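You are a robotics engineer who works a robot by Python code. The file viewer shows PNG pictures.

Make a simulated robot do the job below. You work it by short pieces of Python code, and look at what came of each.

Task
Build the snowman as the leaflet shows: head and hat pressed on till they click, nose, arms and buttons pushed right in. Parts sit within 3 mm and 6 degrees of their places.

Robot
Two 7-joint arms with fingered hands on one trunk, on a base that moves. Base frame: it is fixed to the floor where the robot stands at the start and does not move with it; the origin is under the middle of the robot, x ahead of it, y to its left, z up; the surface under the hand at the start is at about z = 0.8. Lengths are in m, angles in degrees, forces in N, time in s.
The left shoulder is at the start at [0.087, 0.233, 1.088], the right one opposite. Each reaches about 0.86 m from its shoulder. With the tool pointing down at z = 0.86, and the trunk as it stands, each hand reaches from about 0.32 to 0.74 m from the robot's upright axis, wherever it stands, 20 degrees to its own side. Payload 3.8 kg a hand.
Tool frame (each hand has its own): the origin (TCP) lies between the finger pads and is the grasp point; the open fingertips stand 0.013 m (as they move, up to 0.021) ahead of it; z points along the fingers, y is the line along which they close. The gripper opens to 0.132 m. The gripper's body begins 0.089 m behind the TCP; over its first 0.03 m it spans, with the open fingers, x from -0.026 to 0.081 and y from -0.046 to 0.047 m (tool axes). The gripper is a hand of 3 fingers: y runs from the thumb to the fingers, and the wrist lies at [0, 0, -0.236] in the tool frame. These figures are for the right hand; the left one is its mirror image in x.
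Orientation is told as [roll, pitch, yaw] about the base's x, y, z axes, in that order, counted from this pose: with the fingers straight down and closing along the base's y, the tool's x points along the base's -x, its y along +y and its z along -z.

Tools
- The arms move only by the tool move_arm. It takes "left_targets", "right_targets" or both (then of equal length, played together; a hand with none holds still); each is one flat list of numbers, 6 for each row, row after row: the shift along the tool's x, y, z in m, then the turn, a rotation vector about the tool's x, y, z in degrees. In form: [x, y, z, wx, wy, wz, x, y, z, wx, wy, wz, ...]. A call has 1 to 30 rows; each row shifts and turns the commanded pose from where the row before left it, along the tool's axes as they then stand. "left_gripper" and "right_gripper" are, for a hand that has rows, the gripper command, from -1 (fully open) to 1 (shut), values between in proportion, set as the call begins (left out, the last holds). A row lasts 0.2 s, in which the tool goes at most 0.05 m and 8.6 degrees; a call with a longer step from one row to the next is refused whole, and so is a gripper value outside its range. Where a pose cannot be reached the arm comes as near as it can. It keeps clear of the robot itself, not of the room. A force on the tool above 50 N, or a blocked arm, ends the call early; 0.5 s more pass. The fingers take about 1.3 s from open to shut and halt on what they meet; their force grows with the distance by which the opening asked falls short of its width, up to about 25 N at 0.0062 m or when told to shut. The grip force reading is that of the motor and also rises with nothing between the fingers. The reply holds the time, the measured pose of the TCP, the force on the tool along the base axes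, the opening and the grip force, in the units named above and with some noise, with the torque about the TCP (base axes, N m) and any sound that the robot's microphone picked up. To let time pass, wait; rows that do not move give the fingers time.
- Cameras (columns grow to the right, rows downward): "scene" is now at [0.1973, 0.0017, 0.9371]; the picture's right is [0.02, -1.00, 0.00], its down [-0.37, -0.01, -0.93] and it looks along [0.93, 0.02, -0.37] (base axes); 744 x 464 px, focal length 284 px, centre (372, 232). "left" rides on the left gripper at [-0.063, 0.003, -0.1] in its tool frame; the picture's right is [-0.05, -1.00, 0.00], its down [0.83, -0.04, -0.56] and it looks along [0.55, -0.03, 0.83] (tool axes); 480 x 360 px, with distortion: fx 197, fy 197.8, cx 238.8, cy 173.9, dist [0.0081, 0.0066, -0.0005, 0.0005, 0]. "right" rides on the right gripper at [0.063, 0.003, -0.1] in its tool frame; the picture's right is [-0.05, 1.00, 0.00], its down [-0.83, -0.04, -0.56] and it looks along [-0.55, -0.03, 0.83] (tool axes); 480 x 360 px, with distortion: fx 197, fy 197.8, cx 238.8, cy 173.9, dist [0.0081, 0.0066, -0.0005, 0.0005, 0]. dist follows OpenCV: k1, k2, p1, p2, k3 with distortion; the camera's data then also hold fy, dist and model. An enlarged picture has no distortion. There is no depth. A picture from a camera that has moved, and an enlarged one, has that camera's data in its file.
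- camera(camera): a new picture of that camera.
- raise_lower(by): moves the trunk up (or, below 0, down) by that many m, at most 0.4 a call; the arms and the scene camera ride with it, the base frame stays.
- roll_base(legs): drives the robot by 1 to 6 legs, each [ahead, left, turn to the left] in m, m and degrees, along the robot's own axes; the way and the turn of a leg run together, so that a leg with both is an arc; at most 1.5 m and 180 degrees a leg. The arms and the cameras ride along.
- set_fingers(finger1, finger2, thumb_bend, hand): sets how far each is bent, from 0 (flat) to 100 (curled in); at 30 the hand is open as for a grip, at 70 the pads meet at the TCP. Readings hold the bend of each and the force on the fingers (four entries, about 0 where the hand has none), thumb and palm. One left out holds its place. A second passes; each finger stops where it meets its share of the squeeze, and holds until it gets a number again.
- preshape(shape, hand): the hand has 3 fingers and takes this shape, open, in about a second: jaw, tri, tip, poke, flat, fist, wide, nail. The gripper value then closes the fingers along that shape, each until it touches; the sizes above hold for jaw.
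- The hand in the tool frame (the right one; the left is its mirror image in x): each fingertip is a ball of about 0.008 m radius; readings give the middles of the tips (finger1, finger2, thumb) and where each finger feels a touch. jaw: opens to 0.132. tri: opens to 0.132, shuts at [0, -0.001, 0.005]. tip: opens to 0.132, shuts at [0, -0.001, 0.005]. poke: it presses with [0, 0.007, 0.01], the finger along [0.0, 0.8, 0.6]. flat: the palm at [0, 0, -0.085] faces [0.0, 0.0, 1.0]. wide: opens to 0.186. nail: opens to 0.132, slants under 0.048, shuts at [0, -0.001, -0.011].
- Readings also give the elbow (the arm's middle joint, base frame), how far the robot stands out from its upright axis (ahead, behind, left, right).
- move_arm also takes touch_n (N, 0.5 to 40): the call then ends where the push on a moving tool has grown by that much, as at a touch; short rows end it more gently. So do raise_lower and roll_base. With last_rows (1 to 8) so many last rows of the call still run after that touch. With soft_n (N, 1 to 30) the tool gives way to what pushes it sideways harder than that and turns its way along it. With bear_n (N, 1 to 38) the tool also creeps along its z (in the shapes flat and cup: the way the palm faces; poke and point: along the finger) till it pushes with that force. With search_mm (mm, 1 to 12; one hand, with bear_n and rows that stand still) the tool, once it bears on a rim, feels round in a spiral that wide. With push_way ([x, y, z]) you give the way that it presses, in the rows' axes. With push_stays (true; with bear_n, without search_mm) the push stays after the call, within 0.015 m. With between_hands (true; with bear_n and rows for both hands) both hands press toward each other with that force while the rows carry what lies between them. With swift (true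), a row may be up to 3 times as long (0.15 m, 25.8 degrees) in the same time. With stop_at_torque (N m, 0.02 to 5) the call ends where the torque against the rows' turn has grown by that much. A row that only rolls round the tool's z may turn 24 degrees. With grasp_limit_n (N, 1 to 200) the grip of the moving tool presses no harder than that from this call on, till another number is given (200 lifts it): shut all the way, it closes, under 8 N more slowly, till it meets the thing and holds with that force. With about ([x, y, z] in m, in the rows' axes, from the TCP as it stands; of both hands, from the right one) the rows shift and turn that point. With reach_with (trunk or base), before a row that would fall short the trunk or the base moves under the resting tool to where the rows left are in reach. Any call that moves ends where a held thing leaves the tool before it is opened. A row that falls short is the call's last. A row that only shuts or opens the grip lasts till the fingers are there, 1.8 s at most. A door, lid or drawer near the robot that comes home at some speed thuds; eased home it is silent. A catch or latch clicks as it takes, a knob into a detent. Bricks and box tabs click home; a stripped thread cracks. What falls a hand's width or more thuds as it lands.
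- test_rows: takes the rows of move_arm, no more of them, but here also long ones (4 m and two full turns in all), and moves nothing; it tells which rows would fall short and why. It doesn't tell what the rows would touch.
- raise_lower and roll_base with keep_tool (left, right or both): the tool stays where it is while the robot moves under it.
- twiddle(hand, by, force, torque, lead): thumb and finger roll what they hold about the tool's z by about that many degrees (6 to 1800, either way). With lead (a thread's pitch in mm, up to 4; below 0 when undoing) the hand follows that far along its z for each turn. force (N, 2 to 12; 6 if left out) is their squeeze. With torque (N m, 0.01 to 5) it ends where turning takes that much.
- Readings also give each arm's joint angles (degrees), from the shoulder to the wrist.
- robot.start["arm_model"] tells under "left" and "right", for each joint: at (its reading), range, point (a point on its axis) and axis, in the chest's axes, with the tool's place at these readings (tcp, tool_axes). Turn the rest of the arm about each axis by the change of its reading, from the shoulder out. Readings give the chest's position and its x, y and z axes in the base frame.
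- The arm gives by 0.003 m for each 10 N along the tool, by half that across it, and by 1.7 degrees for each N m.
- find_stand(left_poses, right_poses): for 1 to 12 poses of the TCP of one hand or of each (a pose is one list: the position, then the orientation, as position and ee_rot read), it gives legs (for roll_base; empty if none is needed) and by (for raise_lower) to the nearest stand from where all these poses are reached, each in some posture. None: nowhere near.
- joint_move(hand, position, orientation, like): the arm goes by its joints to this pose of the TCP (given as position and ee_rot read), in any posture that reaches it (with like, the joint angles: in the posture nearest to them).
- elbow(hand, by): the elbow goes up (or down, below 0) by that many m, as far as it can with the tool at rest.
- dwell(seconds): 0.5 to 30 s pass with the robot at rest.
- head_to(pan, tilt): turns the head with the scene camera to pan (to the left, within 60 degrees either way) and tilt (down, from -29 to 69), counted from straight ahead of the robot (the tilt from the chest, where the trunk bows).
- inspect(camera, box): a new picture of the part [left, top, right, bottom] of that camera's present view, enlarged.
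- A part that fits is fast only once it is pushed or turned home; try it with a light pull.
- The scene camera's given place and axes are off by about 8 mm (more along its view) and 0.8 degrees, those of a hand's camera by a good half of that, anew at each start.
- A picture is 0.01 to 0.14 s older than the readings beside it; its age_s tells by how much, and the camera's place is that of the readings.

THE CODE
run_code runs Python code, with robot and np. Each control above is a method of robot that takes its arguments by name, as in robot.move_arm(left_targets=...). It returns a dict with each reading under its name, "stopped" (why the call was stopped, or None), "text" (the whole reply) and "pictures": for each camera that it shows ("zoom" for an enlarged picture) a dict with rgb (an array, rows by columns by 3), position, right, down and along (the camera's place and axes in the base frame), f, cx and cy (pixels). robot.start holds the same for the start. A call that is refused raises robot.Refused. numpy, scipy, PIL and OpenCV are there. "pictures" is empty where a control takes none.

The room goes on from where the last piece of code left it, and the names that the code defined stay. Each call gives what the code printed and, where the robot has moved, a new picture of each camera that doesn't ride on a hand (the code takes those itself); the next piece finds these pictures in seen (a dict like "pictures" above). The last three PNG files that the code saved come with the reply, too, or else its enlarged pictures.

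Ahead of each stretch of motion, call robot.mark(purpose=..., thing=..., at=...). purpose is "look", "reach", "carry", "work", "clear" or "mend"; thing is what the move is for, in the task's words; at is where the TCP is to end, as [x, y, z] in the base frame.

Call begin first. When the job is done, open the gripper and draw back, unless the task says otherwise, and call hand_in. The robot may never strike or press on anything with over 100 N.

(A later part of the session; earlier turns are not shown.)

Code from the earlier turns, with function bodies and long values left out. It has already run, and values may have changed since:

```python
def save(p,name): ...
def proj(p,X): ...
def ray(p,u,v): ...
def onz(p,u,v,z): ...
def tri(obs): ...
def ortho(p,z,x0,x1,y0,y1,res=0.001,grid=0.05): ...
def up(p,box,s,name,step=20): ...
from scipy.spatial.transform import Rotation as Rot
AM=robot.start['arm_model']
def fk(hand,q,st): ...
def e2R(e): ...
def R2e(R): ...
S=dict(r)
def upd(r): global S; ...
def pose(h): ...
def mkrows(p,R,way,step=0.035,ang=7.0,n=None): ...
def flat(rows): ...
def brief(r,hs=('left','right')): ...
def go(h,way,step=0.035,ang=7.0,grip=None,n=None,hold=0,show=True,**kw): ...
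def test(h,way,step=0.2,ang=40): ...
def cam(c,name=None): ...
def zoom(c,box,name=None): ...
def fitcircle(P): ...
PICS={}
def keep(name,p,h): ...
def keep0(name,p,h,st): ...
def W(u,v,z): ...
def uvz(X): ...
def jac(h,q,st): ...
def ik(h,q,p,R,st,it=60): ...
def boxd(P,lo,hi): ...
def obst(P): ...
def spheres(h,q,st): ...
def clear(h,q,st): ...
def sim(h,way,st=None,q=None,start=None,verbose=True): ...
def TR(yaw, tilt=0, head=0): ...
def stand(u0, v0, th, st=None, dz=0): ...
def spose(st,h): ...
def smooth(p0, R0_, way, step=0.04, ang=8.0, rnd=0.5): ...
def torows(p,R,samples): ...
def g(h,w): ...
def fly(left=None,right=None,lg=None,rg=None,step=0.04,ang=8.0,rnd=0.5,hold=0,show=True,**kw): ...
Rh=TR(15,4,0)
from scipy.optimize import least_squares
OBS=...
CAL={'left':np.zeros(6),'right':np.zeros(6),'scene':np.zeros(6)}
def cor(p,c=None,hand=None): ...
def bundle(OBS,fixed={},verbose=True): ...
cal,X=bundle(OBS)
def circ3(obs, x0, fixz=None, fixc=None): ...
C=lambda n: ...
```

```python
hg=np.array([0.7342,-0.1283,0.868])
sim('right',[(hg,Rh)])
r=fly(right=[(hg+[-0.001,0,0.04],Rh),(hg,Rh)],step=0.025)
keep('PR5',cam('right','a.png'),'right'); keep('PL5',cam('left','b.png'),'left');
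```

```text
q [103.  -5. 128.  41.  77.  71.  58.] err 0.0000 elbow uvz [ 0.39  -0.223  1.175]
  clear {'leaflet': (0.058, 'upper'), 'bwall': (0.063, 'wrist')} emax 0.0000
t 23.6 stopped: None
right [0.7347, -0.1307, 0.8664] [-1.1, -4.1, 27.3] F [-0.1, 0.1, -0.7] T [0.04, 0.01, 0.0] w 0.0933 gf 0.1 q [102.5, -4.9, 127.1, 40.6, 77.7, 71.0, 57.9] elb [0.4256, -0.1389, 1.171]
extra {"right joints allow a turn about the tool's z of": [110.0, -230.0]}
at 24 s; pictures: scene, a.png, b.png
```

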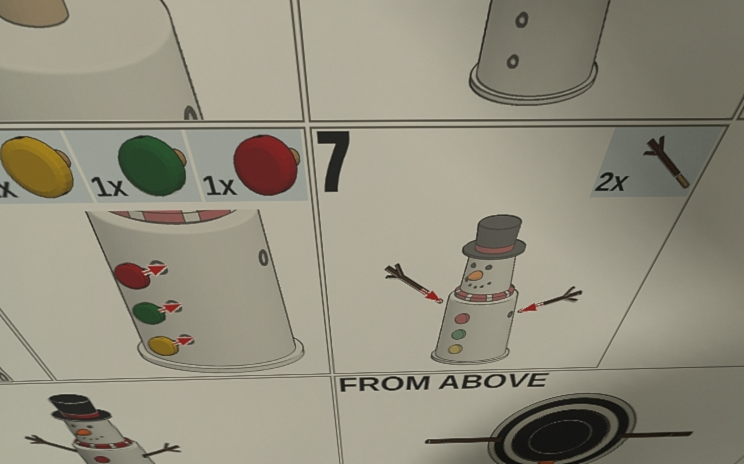

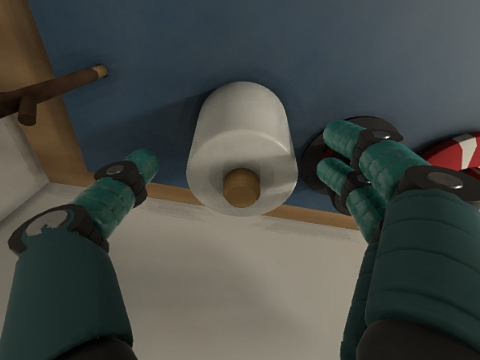

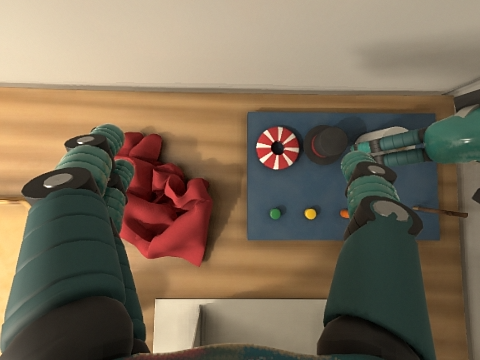

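```python
for i in range(3):
    r_=robot.camera(camera='right'); print(r_.get('right_position'),r_.get('right_ee_rot'),r_['pictures']['right']['position'],r_.get('chest position'))
print(r_['text'])
ZH=keep('ZH',zoom('right',[150,70,350,220],'z1.png'),'right')
ZI=keep('ZI',zoom('right',[0,40,140,145],'z2.png'),'right')
print(S['chest position'],PICS['PR5']['position'])
```

```text
None None [ 0.6734 -0.1576  0.9625] None
None None [ 0.6734 -0.1576  0.9625] None
None None [ 0.6734 -0.1576  0.9625] None
taken
[0.0648, -0.0746, 1.1802] [ 0.6734 -0.1576  0.9625]
at 24 s; pictures: z1.png, z2.png
```

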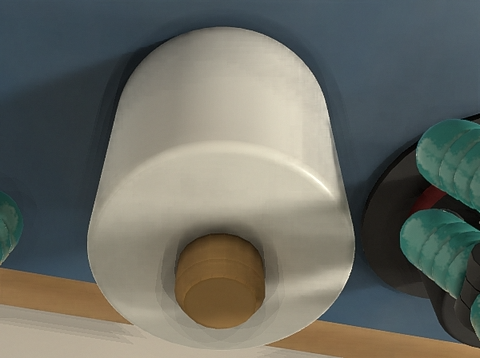

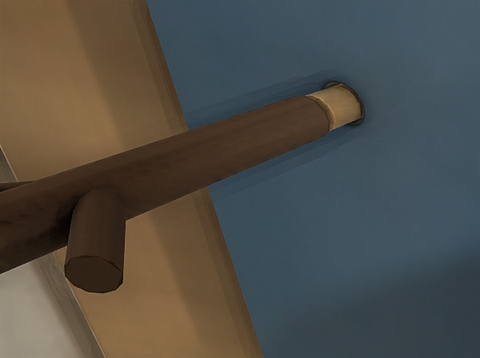

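```python
for n,p in PICS.items():
    if 'dist' in p:
        Rc=np.array([p['right'],p['down'],p['along']]).T
        print(n,p['hand'],p['tR'].T@(p['position']-p['tp']),np.round(Rot.from_matrix(p['tR'].T@Rc).as_euler('xyz',degrees=True),2))
OBS+=[('peg','ZH',221,298),('t2b','ZI',346,103)]
cal,X=bundle(OBS); CAL.update(cal)
print('head top',circ3([(C('ZA'),[(130,210),(337,215),(235,311),(160,283),(308,282)]),(C('ZH'),[(88,245),(355,245),(130,322),(320,315)])],[0.735,-0.128,0.88,0.028]))
print('head base',circ3([(C('ZA'),[(141,135),(170,70),(235,44),(300,72),(332,130)]),(C('ZH'),[(120,95),(160,47),(220,26),(285,50),(325,100)])],[0.735,-0.128,0.82,0.032]))
```

```text
PL left [-0.0627  0.003  -0.1006] [-33.69  -0.1  -93.05]
PL2 left [-0.0644  0.0015 -0.1026] [-33.69   0.11 -92.95]
PR right [ 0.0593  0.0031 -0.0995] [-33.7    0.03  93.  ]
PL3 left [-0.0639  0.0033 -0.1004] [-33.55  -0.   -92.95]
PR3 right [ 0.0625  0.0024 -0.1007] [-33.84  -0.04  92.97]
PR4 right [ 0.0618  0.0009 -0.1002] [-33.78  -0.06  92.83]
PL4 left [-0.0638  0.0033 -0.1005] [-33.51  -0.01 -92.95]
PR5 right [ 0.0598  0.0023 -0.1007] [-33.7   -0.09  93.04]
PL5 left [-0.0637  0.0033 -0.1004] [-33.52  -0.02 -92.95]
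left [ 0.4  0.7 -0.3] [-0.14  0.16  0.7 ] sd [2.1 2.3 1.7]
right [0.5 2.6 3.1] [-0.44 -0.37  0.22] sd [2.5 2.4 2.4]
scene [0. 0. 0.] [-0. -0. -0.] sd [6. 6. 6.]
cBL [0.7612 0.115  0.8166] uvz [ 0.7685 -0.0457  0.8166] sd [ 4.8  2.4 10.2]
cBR [ 0.8308 -0.2369  0.8246] uvz [ 0.7634 -0.4044  0.8246] sd [3.3 3.2 3.1]
cFL [0.5244 0.0667 0.8192] uvz [ 0.5268 -0.0438  0.8192] sd [2.2 2.2 3.5]
cFR [ 0.5972 -0.2857  0.8229] uvz [ 0.5247 -0.4036  0.8229] sd [2.9 3.1 2.8]
green [0.5828 0.0266 0.8252] uvz [ 0.5756 -0.0951  0.8252] sd [2.2 2.6 6.1]
hat [ 0.7266 -0.0371  0.8615] uvz [ 0.703  -0.1873  0.8615] sd [2.6 2.4 2.8]
peg [ 0.7355 -0.1288  0.8955] uvz [ 0.6927 -0.2789  0.8955] sd [2.6 2.5 2.4]
t1b [ 0.6467 -0.2298  0.8216] uvz [ 0.5848 -0.3593  0.8216] sd [2.8 2.9 2.8]
t1tip [ 0.6466 -0.2301  0.9018] uvz [ 0.5847 -0.3595  0.9018] sd [2.7 2.8 2.4]
t2b [ 0.737  -0.2258  0.8233] uvz [ 0.674  -0.3741  0.8233] sd [2.9 3.  2.9]
t2tip [ 0.7367 -0.2267  0.9031] uvz [ 0.6735 -0.3749  0.9031] sd [2.8 2.8 2.5]
yellow [ 0.596  -0.0385  0.8248] uvz [ 0.575  -0.1616  0.8248] sd [2.3 3.2 6.4]
big [('hat', 'ZL1', array([ 2.7, -0.2])), ('t1tip', 'Z2', array([-2.4, -0.7]))]
head top (array([ 0.7354, -0.1292,  0.8855,  0.0277]), np.float64(0.78))
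head base (array([ 0.733 , -0.1303,  0.8338,  0.0313]), np.float64(1.04))
at 24 s; pictures: none, as the robot has not moved
```

```python
MR={'left':Rot.from_euler('xyz',[-33.69,0,-93.0],degrees=True).as_matrix(),'right':Rot.from_euler('xyz',[-33.69,0,93.0],degrees=True).as_matrix()}
MP={'left':np.array([-0.063,0.003,-0.1003]),'right':np.array([0.063,0.003,-0.1003])}
def toolfromcam(p,h):
    Rc=np.array([p['right'],p['down'],p['along']],float).T; Uu,_,Vt=np.linalg.svd(Rc); Rc=Uu@Vt
    R=Rc@MR[h].T; return np.array(p['position'])-R@MP[h],R
for i in range(2):
    r=upd(robot.dwell(seconds=0.5)); 
    for h in ['left','right']:
        t,R=toolfromcam(cam(h),h); print(h,r[h+'_position'],r[h+'_ee_rot'],'cam',t,R2e(R), 'fk',jac(h,r[h+'_joint angles'],r)[1])
    print(r['chest position'],r['robot x, y, heading'])
```

```text
left [0.6328, 0.116, 1.0693] [-0.2, -35.9, 10.3] cam [0.6336 0.1165 1.0698] [ -0.1391 -36.0429  10.253 ] fk [0.6335 0.1177 1.0687]
right [0.7347, -0.1309, 0.8664] [-1.1, -4.1, 27.3] cam [ 0.738  -0.1302  0.8671] [-1.1715 -4.1191 27.2567] fk [ 0.7357 -0.1291  0.866 ]
[0.0649, -0.0746, 1.1801] [0.0737, -0.073, 9.9]
left [0.6328, 0.1159, 1.0692] [-0.2, -35.9, 10.3] cam [0.6336 0.1164 1.0698] [ -0.1384 -36.0373  10.2429] fk [0.6335 0.1177 1.0687]
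right [0.7347, -0.1308, 0.8665] [-1.1, -4.1, 27.3] cam [ 0.738  -0.1301  0.8672] [-1.178  -4.1257 27.2595] fk [ 0.7357 -0.1291  0.866 ]
[0.0649, -0.0746, 1.1801] [0.0737, -0.073, 9.9]
at 25 s; pictures: scene
```

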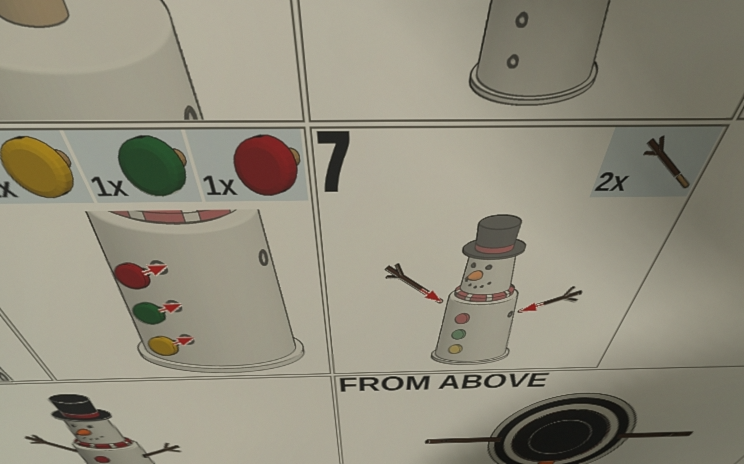

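```python
import copy
def bundle2(OBS,mode,sig=0.002):
    PP={}
    for n,p in PICS.items():
        q=dict(p)
        if mode=='read': q['position']=p['tp']+p['tR']@MP[p['hand']]
        PP[n]=q
    names=sorted({o[0] for o in OBS}); pics=sorted({o[1] for o in OBS})
    key={n:(PICS[n]['hand'],)+tuple(np.round(PICS[n]['position'],2)) for n in pics}; ks=sorted(set(key.values()))
    X0=[X[n] for n in names]; hs=['left','right']
    def res(x):
        cal=dict(zip(hs,x[:12].reshape(2,6))); e=x[12:12+6*len(ks)].reshape(-1,6); XX=dict(zip(names,x[12+6*len(ks):].reshape(-1,3)))
        P={n:cor(PP[n],cal[PP[n]['hand']]+e[ks.index(key[n])]) for n in pics}; r_=[]
        for n,pn,u,v in OBS: r_+=list((proj(P[pn],XX[n])[0]-[u,v])/(1.2 if 'dist' not in PP[pn] else 0.6))
        for h in hs: r_+=list(cal[h][:3]/0.003)+list(cal[h][3:]/0.005)
        r_+=list((e/np.array([sig]*3+[.001]*3)).ravel()); return np.array(r_)
    s=least_squares(res,np.r_[CAL['left'],CAL['right'],np.zeros(6*len(ks)),np.ravel(X0)],loss='soft_l1',x_scale=0.001)
    print(mode,sig,'cost',round(s.cost,1),np.round(s.x[:12]*1000,1))
for m in ['cam','read']:
    for sg in [0.0002,0.002]: bundle2(OBS,m,sg)
```

```text
cam 0.0002 cost 21.5 [  0.1   1.1   0.   -3.1   5.1  13.    0.9   1.5   2.3  -9.5 -10.5   2.3]
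cam 0.002 cost 16.4 [ 0.4  1.4 -0.2 -2.4  1.2  7.5  0.1  3.   3.4 -6.2 -1.3  2.2]
read 0.0002 cost 28.7 [-0.8  1.6  0.8 -1.4  5.5 12.1  0.3  3.4  5.5 -6.2 -9.6  2.1]
read 0.002 cost 15.2 [-0.   2.1 -0.  -2.4  1.1  6.6 -0.3  3.7  6.2 -5.5 -1.3  1.9]
at 25 s; pictures: none, as the robot has not moved
```

```python
r=upd(robot.move_arm(right_targets=[0]*6,right_gripper=1.0)); brief(r,('right',))
print(r['right_fingertips'],r['right_finger forces'],r['right_bend'])
keep('PR6',cam('right','a.png'),'right');
```

```text
t 27.1 stopped: None
right [0.7347, -0.1308, 0.8665] [-1.1, -4.1, 27.3] F [-0.2, -0.2, -1.0] T [0.0, 0.03, 0.0] w 0.0509 gf 25.0 q [102.5, -4.9, 127.1, 40.6, 77.7, 71.0, 57.9] elb [0.4256, -0.1389, 1.171]
extra {'left_mean force': [0.05, 0.04, -0.04], 'right_mean force': [0.04, 0.04, -0.07], 'right_touch': [[0.0094, 0.0273, 0.0062], [-0.0091, 0.0272, 0.0055], [-0.0006, -0.0298, 0.0044]], "right joints allow a turn about the tool's z of": [110.0, -230.0]}
[[0.0125, 0.0323, 0.0046], [-0.012, 0.032, 0.005], [0.0006, -0.0359, 0.0047]] [12.2, 12.6, 0.1, 0.0, 24.5, 0.1] [56.0, 56.0, 53.0]
at 27 s; pictures: scene, a.png
```

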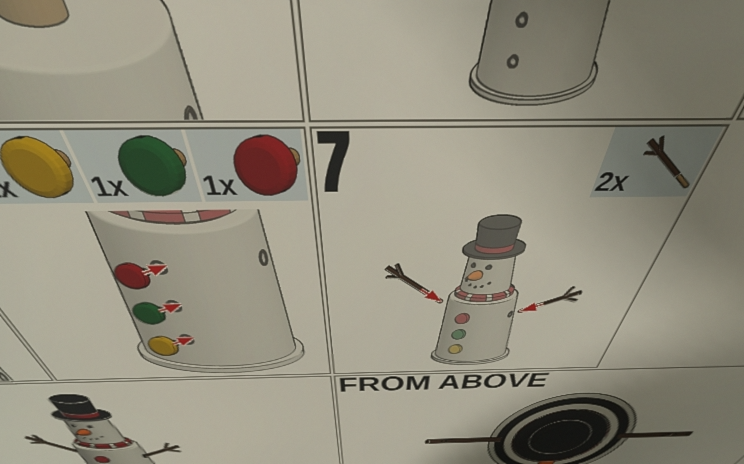

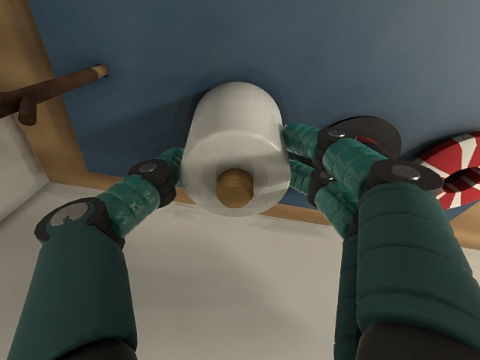

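```python
ZJ=keep('ZJ',zoom('right',[140,70,340,220],'z1.png'),'right')
p0,Rr0=pose('right')
way=[(p0+[0,0,0.10],Rr0),(W(0.60,-0.27,1.02),TR(70)),(W(0.50,-0.26,1.05),TR(140))]
q,_,_=sim('right',way)
stB=stand(0.02,-0.11,-30)
print('right kept at B'); q2,e=ik('right',q,*way[-1],stand(0.04,-0.1,-15)); q2,e=ik('right',q2,*way[-1],stB); print(np.round(q2),e,clear('right',q2,stB))
print('left rides to B',uvz(stB['left_position']),clear('left',S['left_joint angles'],stB))
sc=np.array([0.7010,0.0481,0.832])
for yaw in [-90,-60,60,90]:
    R=TR(yaw); print(yaw); sim('left',[(sc+[0,0,0.09],R),(sc,R)],st=stB,start=spose(stB,'left'))
```

```text
q [113.  -4. 126.  46.  76.  79.  55.] err 0.0000 elbow uvz [ 0.385 -0.21   1.229]
  q [129. -15. 132.  76.  73.  83. -12.] err 0.0000 elbow uvz [ 0.334 -0.135  1.282]
  q [147. -23. 142. 102.  71.  81. -93.] err 0.0000 elbow uvz [ 0.264 -0.08   1.323]
  clear {'leaflet': (0.07, 'upper'), 'bwall': (0.063, 'wrist')} emax 0.0000
right kept at B
[136. -23. 147.  39.  66.  93. -63.] 0.019676728009593435 {'leaflet': (0.140540616027231, 'palm'), 'rwall': (0.08349560577424307, 'upper'), 'bwall': (0.2027001381674002, 'cam'), 'shelf': (0.3256127669491146, 'fore'), 'basket': (0.5801993514857261, 'palm'), 'gun': (1.0881787805982037, 'upper'), 'table': (0.33554062222061654, 'palm')}
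left rides to B [ 0.5701 -0.3237  1.0693] {'leaflet': (0.12952242220633753, 'wrist'), 'rwall': (0.12221315934076951, 'palm'), 'bwall': (0.20881366252018488, 'cam'), 'shelf': (0.07013929976834643, 'upper'), 'basket': (0.3379466263199028, 'upper'), 'gun': (0.7785027228307894, 'upper'), 'table': (0.3288114937901489, 'wrist')}
-90
  q [  90.   60.  -89.   64.  -77.   78. -129.] err 0.0001 elbow uvz [0.489 0.11  1.216]
  q [  82.   54.  -90.   58.  -79.   69. -131.] err 0.0000 elbow uvz [0.49  0.094 1.168]
  clear {'leaflet': (0.058, 'upper'), 'bwall': (0.044, 'palm'), 'shelf': (0.046, 'fore')} emax 0.0001
-60
  q [ 90.  60. -89.  64. -77.  78. -99.] err 0.0000 elbow uvz [0.489 0.109 1.216]
  q [  82.   54.  -90.   58.  -79.   69. -101.] err 0.0000 elbow uvz [0.49  0.094 1.168]
  clear {'leaflet': (0.058, 'upper'), 'bwall': (0.043, 'cam'), 'shelf': (0.047, 'fore')} emax 0.0000
60
  q [ 88.  60. -84.  64. -80.  80.  21.] err 0.0000 elbow uvz [0.489 0.112 1.207]
  q [ 80.  54. -86.  58. -82.  71.  19.] err 0.0000 elbow uvz [0.489 0.097 1.16 ]
  clear {'leaflet': (0.053, 'upper'), 'bwall': (0.043, 'cam'), 'shelf': (0.052, 'upper')} emax 0.0000
90
  q [ 87.  60. -82.  64. -82.  81.  51.] err 0.0000 elbow uvz [0.489 0.113 1.203]
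  q [ 79.  54. -83.  58. -84.  72.  49.] err 0.0000 elbow uvz [0.489 0.098 1.157]
  clear {'leaflet': (0.05, 'upper'), 'bwall': (0.044, 'palm'), 'shelf': (0.054, 'upper')} emax 0.0000
at 27 s; pictures: z1.png
```

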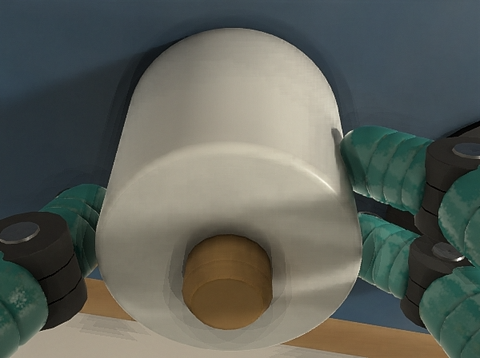

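```python
way=[(p0+[0,0,0.11],Rr0),(W(0.60,-0.28,1.02),TR(75)),(W(0.49,-0.29,1.05),TR(145))]
robot.mark(purpose='carry',thing='head',at=list(way[-1][0]))
r=fly(right=way)
print(r['right_touch'])
keep('PL7',cam('left','a.png'),'left'); keep('PR7',cam('right','b.png'),'right');
```

```text
t 31.3 stopped: None
right [0.5401, -0.1806, 1.051] [-0.1, 0.0, 157.0] F [1.0, 0.2, -0.6] T [-0.05, -0.04, 0.0] w 0.0508 gf 24.6 q [145.2, -21.3, 139.5, 105.6, 70.6, 80.5, -103.0] elb [0.283, -0.0288, 1.3238]
extra {'right_touch': [[0.01, 0.0274, 0.006], [-0.0097, 0.0269, 0.0052], [0.0003, -0.0301, 0.004]], "right joints allow a turn about the tool's z of": [270.0, -70.0]}
[[0.01, 0.0274, 0.006], [-0.0097, 0.0269, 0.0052], [0.0003, -0.0301, 0.004]]
at 31 s; pictures: scene, a.png, b.png
```

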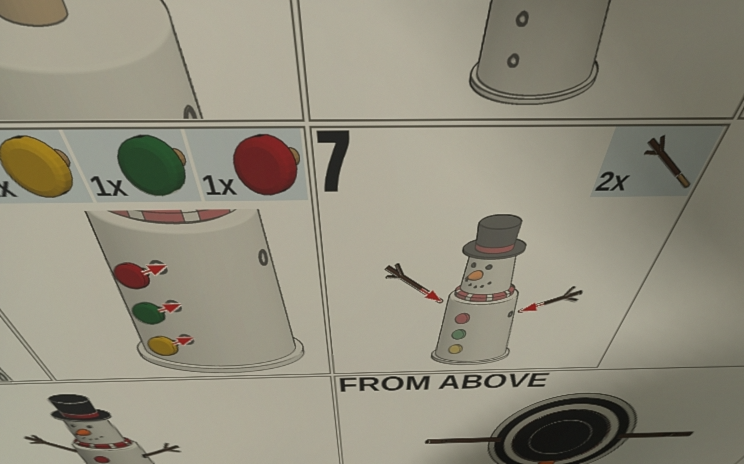

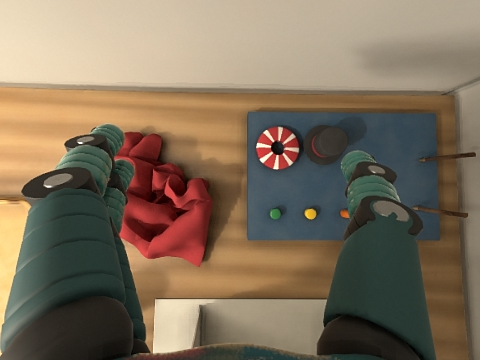

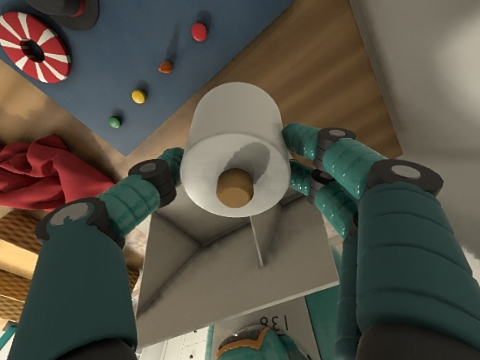

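```python
ZK=keep('ZK',zoom('right',[95,10,235,165],'z1.png'),'right')
ZL=keep('ZL',zoom('right',[0,0,120,90],'z2.png'),'right')
ZM=keep('ZM',zoom('left',[380,100,480,175],'z3.png'),'left')
```

```text
at 31 s; pictures: z1.png, z2.png, z3.png
```

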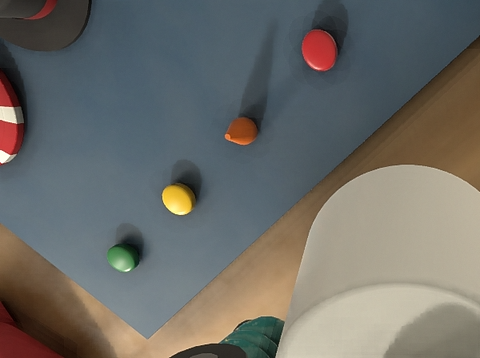

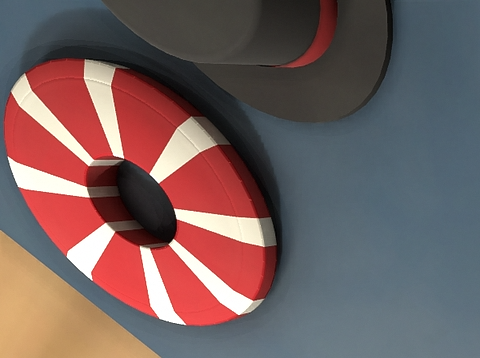

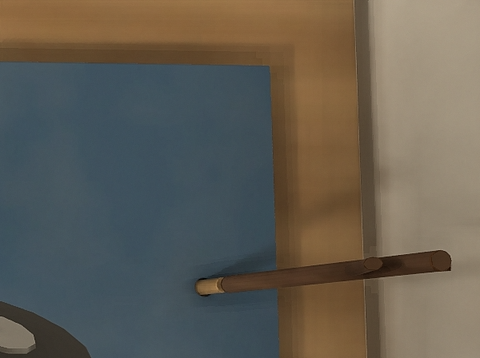

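```python
OBS+=[('cFL','ZK',148.5,339),('green','ZK',122,258),('yellow','ZK',177.5,199.5),('red','ZK',318.5,50),('red','ZR2',246,92),('nosetip','ZK',227.5,136.5),('nosetip','ZR2',390,95),
('t2tip','ZM',441,260.5),('t2b','ZM',202,287),('cBR','ZM',270,66),('shole','ZL',131,203),('shole','ZC',162,189.5),('shole','ZL1',138,200.5)]
cal,X=bundle(OBS); CAL.update(cal)
print('scarf',circ3([(C('ZC'),[(75,190),(165,107),(244,195),(155,275),(100,250),(220,130)]),(C('ZL1'),[(45,205),(133,113),(228,200),(140,296)]),(C('ZL'),[(5,120),(30,205),(110,295),(190,324)])],[0.705,0.05,0.83,0.038]))
def intool(p,h=None):
    h=h or p['hand']; t,R=toolfromcam(p,h); q=cor(p,hand=h)
    q['position']=R.T@(q['position']-t)
    for k in ['right','down','along']: q[k]=R.T@q[k]
    return q
# head top rim in the world at the moment of the grasp, against the tool
t,R=toolfromcam(PICS['ZJ'],'right')
c,_=circ3([(C('ZJ'),[(96,245),(362,245),(140,320),(330,315),(230,357)])],[0.735,-0.128,0.8855,0.0277],fixz=0.8855); print(c,R.T@(np.r_[c[:2],0.8620]-t))
```

```text
left [ 0.   0.3 -1.1] [-0.14  0.17  0.69] sd [1.8 1.7 1.7]
right [0.3 3.5 3.7] [-0.39 -0.29  0.26] sd [1.  1.5 1.8]
scene [-0. -0. -0.] [-0. -0.  0.] sd [6. 6. 6.]
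cBL [0.7612 0.1158 0.8181] uvz [ 0.7686 -0.045   0.8181] sd [ 4.1  1.4 10.1]
cBR [ 0.8311 -0.2361  0.8252] uvz [ 0.7638 -0.4037  0.8252] sd [1.4 1.3 2.9]
cFL [0.5247 0.0671 0.8198] uvz [ 0.5271 -0.0434  0.8198] sd [1.  1.1 2.9]
cFR [ 0.5975 -0.2852  0.8233] uvz [ 0.5252 -0.4032  0.8233] sd [0.9 1.  2.6]
green [0.5835 0.0282 0.8295] uvz [ 0.5766 -0.0937  0.8295] sd [0.9 1.  2.9]
hat [ 0.7272 -0.0367  0.8618] uvz [ 0.7037 -0.187   0.8618] sd [1.  0.9 2.6]
nosetip [ 0.6102 -0.0993  0.8593] uvz [ 0.5762 -0.224   0.8593] sd [1.  1.  2.9]
peg [ 0.7364 -0.1284  0.8957] uvz [ 0.6936 -0.2787  0.8957] sd [0.9 0.8 2.3]
red [ 0.6238 -0.1631  0.8312] uvz [ 0.5762 -0.2892  0.8312] sd [1.  0.8 3.1]
shole [0.7022 0.0485 0.8335] uvz [ 0.697  -0.0985  0.8335] sd [1.  1.1 2.9]
t1b [ 0.6471 -0.2294  0.8219] uvz [ 0.5852 -0.3589  0.8219] sd [0.9 0.9 2.6]
t1tip [ 0.647  -0.2298  0.9021] uvz [ 0.5851 -0.3593  0.9021] sd [0.8 0.9 2.3]
t2b [ 0.7377 -0.2253  0.8235] uvz [ 0.6748 -0.3737  0.8235] sd [1.  1.1 2.8]
t2tip [ 0.738  -0.2265  0.9023] uvz [ 0.6748 -0.375   0.9023] sd [0.9 1.  2.3]
yellow [ 0.5965 -0.0356  0.8305] uvz [ 0.5761 -0.1588  0.8305] sd [0.8 0.9 2.8]
big [('hat', 'ZL1', array([ 2.8, -0. ])), ('t1tip', 'Z2', array([-2.3, -0.5]))]
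scarf (array([0.7022, 0.0479, 0.8302, 0.0393]), np.float64(1.15))
[ 0.7397 -0.1315  0.8855  0.0276] [-0.0005 -0.0019  0.0053]
at 31 s; pictures: none, as the robot has not moved
```

```python
robot.mark(purpose='reach',thing='scarf',at=[0.7022,0.048,0.834])
r=upd(robot.roll_base(legs=[[-0.022,-0.024,-23]],keep_tool='both'))
brief(r); print(r['robot x, y, heading'],uvz([*r['robot x, y, heading'][:2],0]),r['chest position'])
sc=np.array([0.7022,0.048,0.834])
for yaw in [-70,-55,55,70]:
    R=TR(yaw); print(yaw); sim('left',[(sc+[0,0,0.07],R),(sc,R)])
```

```text
t 33.4 stopped: None
left [0.6344, 0.1185, 1.0692] [-0.5, -36.1, 10.4] F [0.4, -0.1, -0.1] T [0.02, 0.01, 0.02] w 0.132 gf 0.0 q [105.6, 65.0, -86.1, 108.9, -110.4, 73.6, -8.6] elb [0.338, 0.3474, 1.2935]
right [0.5402, -0.1798, 1.0494] [-0.1, -0.1, 156.7] F [-0.4, -0.6, 0.1] T [-0.01, -0.01, 0.01] w 0.0508 gf 25.9 q [147.1, -23.9, 145.7, 92.8, 69.8, 81.5, -95.3] elb [0.266, -0.0652, 1.3205]
extra {'right_touch': [[0.0099, 0.0271, 0.0064], [-0.0098, 0.0274, 0.0054], [-0.0003, -0.0296, 0.0038]], 'cut short': 'leg 1'}
[0.0719, -0.0797, 0.7] [ 0.0538 -0.0929  0.    ] [0.0562, -0.0832, 1.1803]
-70
  q [  95.   20.  -86.   25.  -79.   82. -125.] err 0.0000 elbow uvz [0.438 0.046 1.175]
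  q [  89.   14.  -87.   16.  -79.   77. -130.] err 0.0046 elbow uvz [0.425 0.024 1.132]
  clear {'leaflet': (0.025, 'upper'), 'bwall': (0.045, 'palm'), 'shelf': (0.039, 'fore')} emax 0.0046
-55
  q [  95.   20.  -86.   25.  -79.   82. -110.] err 0.0000 elbow uvz [0.438 0.046 1.175]
  q [  89.   14.  -87.   16.  -79.   77. -115.] err 0.0046 elbow uvz [0.425 0.024 1.132]
  clear {'leaflet': (0.025, 'upper'), 'bwall': (0.037, 'cam'), 'shelf': (0.04, 'fore')} emax 0.0046
55
  q [ 94.  20. -81.  26. -84.  83.   0.] err 0.0002 elbow uvz [0.438 0.047 1.172]
  q [ 89.  14. -83.  16. -83.  77.  -5.] err 0.0046 elbow uvz [0.425 0.024 1.131]
  clear {'leaflet': (0.024, 'upper'), 'bwall': (0.037, 'cam'), 'shelf': (0.05, 'fore')} emax 0.0046
70
  q [ 94.  20. -81.  25. -85.  83.  15.] err 0.0001 elbow uvz [0.438 0.047 1.171]
  q [ 89.  14. -82.  16. -84.  77.  10.] err 0.0046 elbow uvz [0.425 0.024 1.131]
  clear {'leaflet': (0.024, 'upper'), 'bwall': (0.045, 'palm'), 'shelf': (0.052, 'fore')} emax 0.0046
at 33 s; pictures: scene
```

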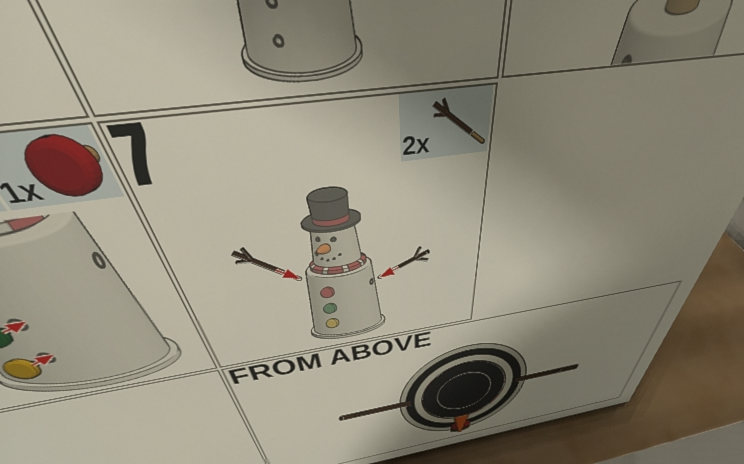

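```python
for yaw,tl in [(-55,5),(-45,5),(-45,6),(-40,6)]:
    R=TR(yaw,tl,yaw); print(yaw,tl); sim('left',[(sc+[0,0,0.07],R),(sc,R)])
R=TR(-45,6,-45)
print(test('left',[(sc+[0,0,0.07],R),(sc,R)]))
def swivel(h,p,R,st,q0=None,n=12):
    out=[];rng=np.random.default_rng(0); lo,hi=np.array(AM[h]['range']).T
    for i in range(60):
        q,e=ik(h,rng.uniform(lo,hi),p,R,st,80)
        if e<5e-4: out.append(q)
    out.sort(key=lambda q:q[1])
    for q in out[::max(1,len(out)//n)]:
        c=clear(h,q,st); k=min(c,key=lambda k:c[k][0]); print(np.round(q),np.round(uvz(jac(h,q,st)[0][3]),3),k,np.round(c[k][0],3))
swivel('right',*pose('right'),S)
```

```text
-55 5
  q [  94.   29.  -85.   41.  -80.   76. -103.] err 0.0000 elbow uvz [0.447 0.094 1.183]
  q [  88.   23.  -86.   33.  -81.   71. -107.] err 0.0001 elbow uvz [0.44  0.074 1.141]
  clear {'leaflet': (0.034, 'upper'), 'bwall': (0.043, 'cam'), 'shelf': (0.043, 'fore')} emax 0.0002
-45 5
  q [ 94.  29. -86.  43. -81.  76. -92.] err 0.0000 elbow uvz [0.447 0.095 1.184]
  q [ 88.  23. -87.  35. -82.  70. -96.] err 0.0000 elbow uvz [0.44  0.076 1.142]
  clear {'leaflet': (0.034, 'upper'), 'bwall': (0.035, 'cam'), 'shelf': (0.044, 'fore')} emax 0.0002
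-45 6
  q [ 94.  30. -86.  45. -81.  74. -91.] err 0.0000 elbow uvz [0.448 0.102 1.185]
  q [ 88.  25. -87.  38. -82.  69. -94.] err 0.0000 elbow uvz [0.442 0.085 1.143]
  clear {'leaflet': (0.036, 'upper'), 'bwall': (0.037, 'cam'), 'shelf': (0.044, 'fore')} emax 0.0002
-40 6
  q [ 94.  30. -86.  45. -82.  74. -85.] err 0.0000 elbow uvz [0.448 0.103 1.185]
  q [ 88.  25. -87.  38. -83.  69. -89.] err 0.0000 elbow uvz [0.442 0.085 1.144]
  clear {'leaflet': (0.036, 'upper'), 'bwall': (0.034, 'cam'), 'shelf': (0.045, 'fore')} emax 0.0001
every row is in reach
left fingertips at the last pose, as now bent (base frame): [[0.752, 0.102, 0.83], [0.732, 0.115, 0.828], [0.661, -0.016, 0.83]]
code22:26: RuntimeWarning: divide by zero encountered in scalar divide
  dq=np.degrees(dq); dq*=min(1,10/np.abs(dq).max()); q=np.clip(q+dq,lo,hi)
[ 148.  -23.  147.   93. -111.  -81.   85.] [ 0.248 -0.119  1.325] rwall 0.083
[148. -23. 147.  93.  69.  81. -95.] [ 0.248 -0.119  1.324] rwall 0.083
[148. -23. 147.  93.  69.  81. -95.] [ 0.248 -0.119  1.324] rwall 0.083
[ 148.  -23.  147.   93. -111.  -81.   85.] [ 0.248 -0.119  1.325] rwall 0.083
[148. -23. 147.  93.  69.  81. -95.] [ 0.248 -0.119  1.324] rwall 0.083
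[ 148.  -23.  147.   93. -111.  -81.   85.] [ 0.248 -0.119  1.325] rwall 0.083
[ 148.  -23.  147.   93. -111.  -81.   85.] [ 0.248 -0.119  1.325] rwall 0.083
[ 148.   33. -147.   93.  161.  -53.  145.] [ 0.249 -0.364  1.445] rwall 0.046
[ 145.   37. -141.   93.  -28.   55.  -29.] [ 0.252 -0.388  1.437] rwall 0.022
[ 83.  39. -43.  93. -96. 115.   1.] [ 0.313 -0.495  1.163] rwall -0.085
[ 83.  40. -44.  93. -96. 114.   1.] [ 0.312 -0.496  1.165] rwall -0.086
[ 136.   45. -124.   93.  134.  -63.  163.] [ 0.263 -0.441  1.404] rwall -0.031
[ 92.  47. -59.  93. -86. 103.   1.] [ 0.303 -0.511  1.217] rwall -0.101
[ 126.   50. -110.   94.  -57.   71.  -10.] [ 0.272 -0.474  1.369] rwall -0.064
[119.  51. -99.  94. -64.  77.  -6.] [ 0.278 -0.492  1.34 ] rwall -0.082
at 33 s; pictures: scene
```

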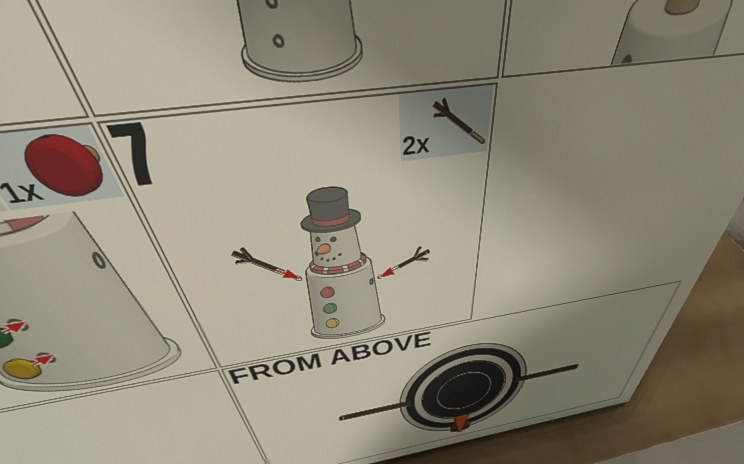

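```python
Rs=TR(-55,4.5,-55)
robot.mark(purpose='reach',thing='scarf',at=list(sc))
r=fly(left=[(sc+[-0.015,0.015,0.13],Rs),(sc+[-0.003,0.003,0.055],Rs)],lg=g('left',0.102))
keep('PL8',cam('left','a.png'),'left'); print(toolfromcam(PICS['PL8'],'left')[0],r['left_fingertips'])
```

```text
t 35.8 stopped: None
left [0.6967, 0.0503, 0.8886] [0.1, -4.5, -43.1] F [0.3, -0.2, 0.2] T [-0.01, -0.03, 0.01] w 0.0998 gf 0.0 q [92.2, 29.1, -84.7, 43.1, -81.5, 75.3, -102.1] elb [0.4172, 0.1885, 1.1747]
extra {'right_touch': [[0.0101, 0.027, 0.0051], [-0.0101, 0.0269, 0.0067], [0.0003, -0.0301, 0.0045]], "left joints allow a turn about the tool's z of": [70.0, -280.0]}
[0.6972 0.0503 0.8901] [[-0.0117, 0.0588, 0.0054], [0.0114, 0.0585, 0.0048], [-0.0001, -0.0605, 0.0036]]
at 36 s; pictures: scene, a.png
```

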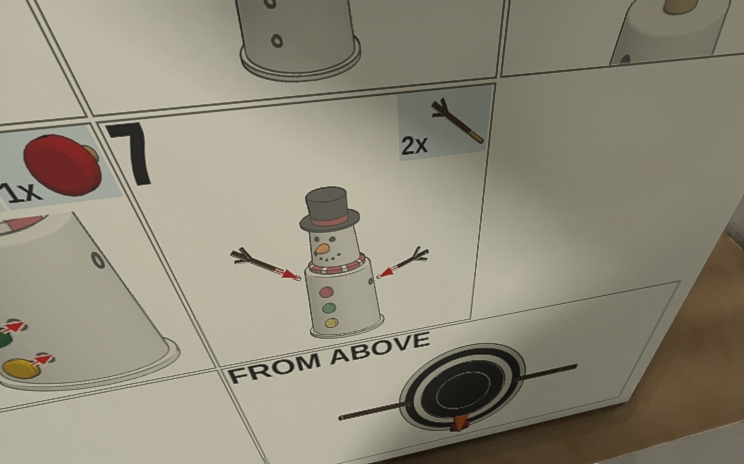

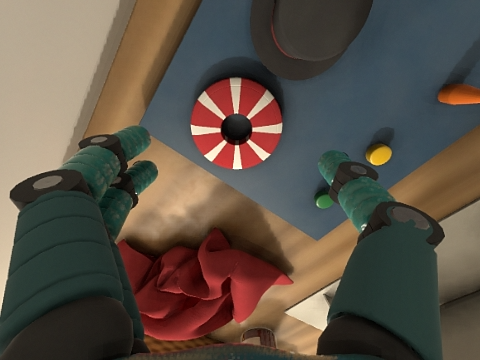

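```python
ZN=keep('ZN',zoom('left',[130,60,310,195],'z1.png'),'left')
ZO=keep('ZO',zoom('left',[360,75,480,175],'z2.png'),'left')
ZP=keep('ZP',zoom('left',[270,175,370,250],'z3.png'),'left')
```

```text
at 36 s; pictures: z1.png, z2.png, z3.png
```

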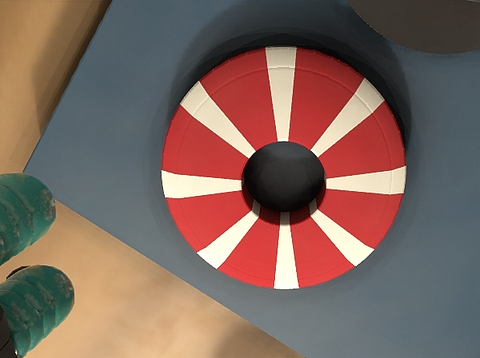

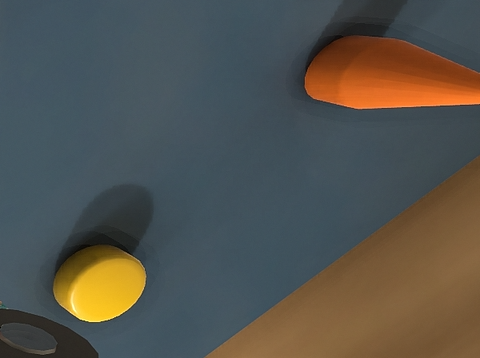

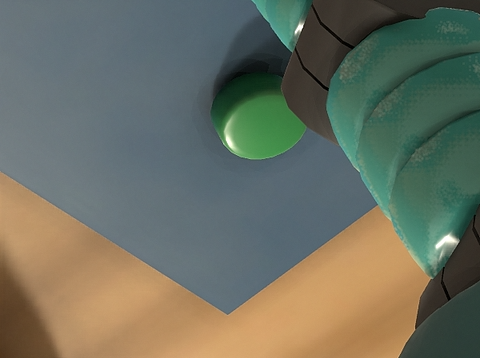

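```python
OBS+=[('cFL','ZP',227.5,315),('shole','ZN',284.5,183),('yellow','ZO',108,291)]
cal,X=bundle(OBS); CAL.update(cal)
print('scarf',circ3([(C('ZC'),[(75,190),(165,107),(244,195),(155,275),(100,250),(220,130)]),(C('ZN'),[(162,185),(198,252),(286,289),(372,254),(405,180)]),(C('ZL'),[(5,120),(30,205),(110,295),(190,324)])],[0.705,0.05,0.83,0.038]))
c=X['shole']
def zat(p,u,v,c,rad,far=True):
    d=ray(p,u,v); o=np.array(p['position']); a=d[:2]@d[:2]; b=2*d[:2]@(o[:2]-c[:2]); cc=(o[:2]-c[:2])@(o[:2]-c[:2])-rad**2
    s=(-b+(1 if far else -1)*np.sqrt(max(0,b*b-4*a*cc)))/(2*a); return o+s*d
print('hole',circ3([(C('ZN'),[(243,183),(284,141),(326,183),(285,224)])],[0.7,0.05,0.833,0.013],fixz=c[2]))
print('hole bottom',zat(C('ZN'),285,211,c,0.0135),zat(C('ZL'),118,190,c,0.0135),'top',zat(C('ZL'),87,180,c,0.0135))
print('outer bottom',zat(C('ZN'),283,46,c,0.0393,False),zat(C('ZL'),230,143,c,0.0393,False),zat(C('ZF'),295,93,c,0.0393,False))
```

```text
left [-0.5  1.5 -0.3] [-0.06  0.26  0.59] sd [1.5 1.4 1.4]
right [0.1 3.2 3.8] [-0.46 -0.24  0.27] sd [1.  1.1 1.4]
scene [-0.  0.  0.] [ 0.  0. -0.] sd [6. 6. 6.]
cBL [0.7599 0.1156 0.8188] uvz [ 0.7674 -0.0449  0.8188] sd [4.1 1.3 9.9]
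cBR [ 0.8308 -0.2359  0.8255] uvz [ 0.7636 -0.4035  0.8255] sd [1.4 1.3 2.4]
cFL [0.5243 0.0666 0.821 ] uvz [ 0.5267 -0.0438  0.821 ] sd [0.9 1.  1.8]
cFR [ 0.5975 -0.2851  0.8236] uvz [ 0.5251 -0.4031  0.8236] sd [0.9 1.  2. ]
green [0.583  0.0279 0.8294] uvz [ 0.576  -0.0939  0.8294] sd [0.8 0.9 2.3]
hat [ 0.7265 -0.0367  0.862 ] uvz [ 0.703  -0.1869  0.862 ] sd [1.  0.9 2.1]
nosetip [ 0.6098 -0.0996  0.8597] uvz [ 0.5758 -0.2242  0.8597] sd [1.  1.  2.5]
peg [ 0.7363 -0.1285  0.8954] uvz [ 0.6935 -0.2788  0.8954] sd [0.9 0.8 1.8]
red [ 0.6233 -0.1632  0.8318] uvz [ 0.5757 -0.2892  0.8318] sd [1.  0.8 2.7]
shole [0.7018 0.048  0.8331] uvz [ 0.6964 -0.0989  0.8331] sd [1.  1.1 2.2]
t1b [ 0.6469 -0.2293  0.8222] uvz [ 0.5851 -0.3588  0.8222] sd [0.9 0.9 2. ]
t1tip [ 0.6468 -0.2297  0.9022] uvz [ 0.5849 -0.3592  0.9022] sd [0.8 0.9 1.8]
t2b [ 0.7376 -0.225   0.8238] uvz [ 0.6747 -0.3734  0.8238] sd [1.  1.1 2.2]
t2tip [ 0.7378 -0.2263  0.9023] uvz [ 0.6746 -0.3748  0.9023] sd [0.9 1.  1.9]
yellow [ 0.596  -0.0355  0.831 ] uvz [ 0.5756 -0.1587  0.831 ] sd [0.7 0.7 1.9]
big [('hat', 'ZL1', array([ 3.2, -0.1])), ('t1tip', 'Z2', array([-2.2, -0.4]))]
scarf (array([0.7017, 0.0475, 0.8301, 0.0392]), np.float64(0.91))
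hole (array([0.7013, 0.0476, 0.833 , 0.0132]), np.float64(0.13))
hole bottom [0.691  0.0562 0.8203] [0.7105 0.0583 0.8214] top [0.7128 0.0557 0.8328]
outer bottom [0.7314 0.0222 0.8343] [0.7012 0.0087 0.8247] [0.6817 0.0142 0.8224]
at 36 s; pictures: none, as the robot has not moved
```

```python
def tp(h):
    # settled tool pose, from the hand camera's place
    return toolfromcam(robot.camera(camera=h)['pictures'][h],h)
def rel(h,dps,Rn=None,n=None,step=0.03,**kw):
    # world shifts from the commanded pose, orientation kept
    p,R=pose(h); way=[]; q=p.copy()
    for d in dps: q=q+np.array(d,float); way.append((q,R if Rn is None else Rn))
    return go(h,way,step=step,n=n,**kw)
t,R=tp('left'); tgt=np.array([0.7016,0.0477,0.845])
r=rel('left',[tgt-t],step=0.02,show=False)
r=rel('left',[[0,0,-0.016]],step=0.002,touch_n=3)
print(tp('left')[0],r['left_finger forces'],r.get('left_touch'))
keep('PL9',cam('left','a.png'),'left');
```

```text
t 38.8 stopped: stopped in row 8 (left hand): the force on the tool changed by as much as was asked; the commanded pose now lies on the row's line, as far along as the tool got
left [0.703, 0.0482, 0.8349] [0.5, -4.3, -43.1] F [-1.6, -0.8, 1.5] T [0.11, -0.07, 0.05] w 0.1023 gf 0.1 q [88.2, 21.7, -85.1, 31.0, -82.3, 71.8, -107.8] elb [0.4149, 0.1559, 1.1407]
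extra {'left_touch': [None, [0.016, 0.0633, 0.0143], None], 'right_touch': [[0.0102, 0.0271, 0.0063], [-0.0101, 0.0271, 0.0063], [0.0, -0.0299, 0.0039]], "left joints allow a turn about the tool's z of": [60.0, -280.0], 'stopped in row 8 (left hand)': "the force on the tool changed by as much as was asked; the commanded pose now lies on the row's line, as far along as the tool got"}
[0.7037 0.0492 0.8366] [0.0, 2.2, 0.0, 0.0, 0.0, 0.0] [None, [0.016, 0.0633, 0.0143], None]
at 39 s; pictures: scene, a.png
```

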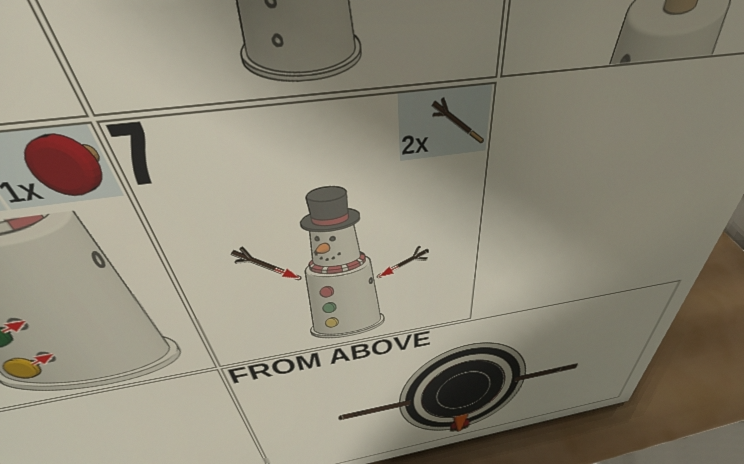

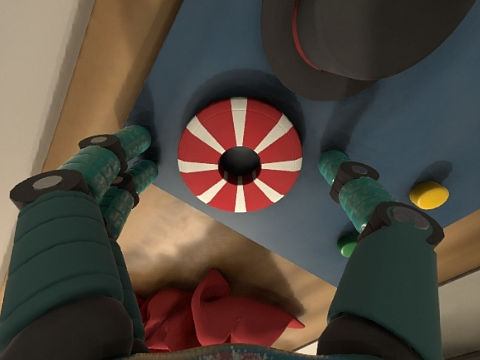

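```python
r=upd(robot.move_arm(left_targets=[0,0,-0.0004,0,0,0]+[0]*6*5,left_gripper=1.0,grasp_limit_n=14)); brief(r,('left',))
print(r['left_fingertips'],r['left_finger forces'],r['left_bend'])
keep('PL10',cam('left','a.png'),'left');
```

```text
t 41.7 stopped: None
left [0.7032, 0.0484, 0.8352] [0.4, -4.4, -43.1] F [0.8, -0.4, 4.2] T [0.14, -0.07, -0.04] w 0.0708 gf 9.7 q [88.1, 21.7, -85.0, 30.9, -82.2, 71.8, -108.0] elb [0.4149, 0.1559, 1.1407]
extra {'left_mean force': [1.16, 0.67, 2.73], 'left_touch': [None, [0.0146, 0.04, 0.0118], [0.001, -0.0413, 0.0034]], 'right_mean force': [-0.35, -0.07, -0.3], 'right_touch': [[0.0102, 0.0272, 0.006], [-0.0106, 0.0266, 0.0062], [0.0003, -0.0303, 0.0036]], "left joints allow a turn about the tool's z of": [60.0, -280.0]}
[[-0.012, 0.0399, 0.0041], [0.0118, 0.0403, 0.0057], [-0.0001, -0.0496, 0.0041]] [0.0, 3.5, 0.0, 0.0, 0.6, 0.0] [51.0, 51.0, 47.0]
at 42 s; pictures: scene, a.png
```

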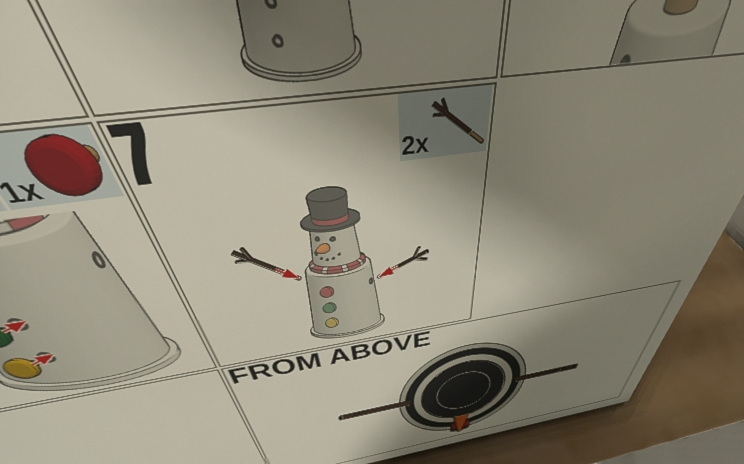

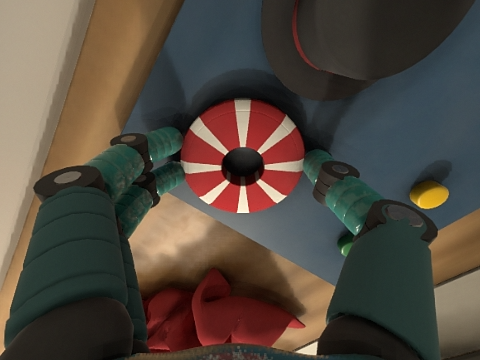

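```python
r=upd(robot.move_arm(left_targets=[0,0,-0.0005,0,0,0]+[0]*6*3)); brief(r,('left',))
print(r['left_fingertips'],r['left_finger forces'],r['left_bend'])
keep('PL10',cam('left','a.png'),'left');
```

```text
t 42.7 stopped: None
left [0.7032, 0.0483, 0.8352] [0.4, -4.4, -43.1] F [0.1, 1.4, 3.2] T [0.13, -0.06, -0.02] w 0.0675 gf 14.5 q [88.2, 21.7, -85.0, 30.9, -82.2, 71.8, -108.0] elb [0.4149, 0.1559, 1.1407]
extra {'left_mean force': [0.71, 0.81, 3.22], 'left_touch': [[-0.0095, 0.0331, 0.005], [0.0121, 0.0366, 0.0071], [0.0007, -0.0408, 0.0034]], 'right_mean force': [0.15, -0.33, -0.56], 'right_touch': [[0.01, 0.0273, 0.0058], [-0.0103, 0.0271, 0.0057], [-0.0004, -0.0295, 0.0034]], "left joints allow a turn about the tool's z of": [60.0, -280.0]}
[[-0.0124, 0.0373, 0.0043], [0.0118, 0.0403, 0.0057], [-0.0003, -0.0456, 0.0039]] [6.6, 10.0, 0.0, 0.1, 13.7, 0.1] [52.0, 50.0, 48.0]
at 43 s; pictures: scene, a.png
```

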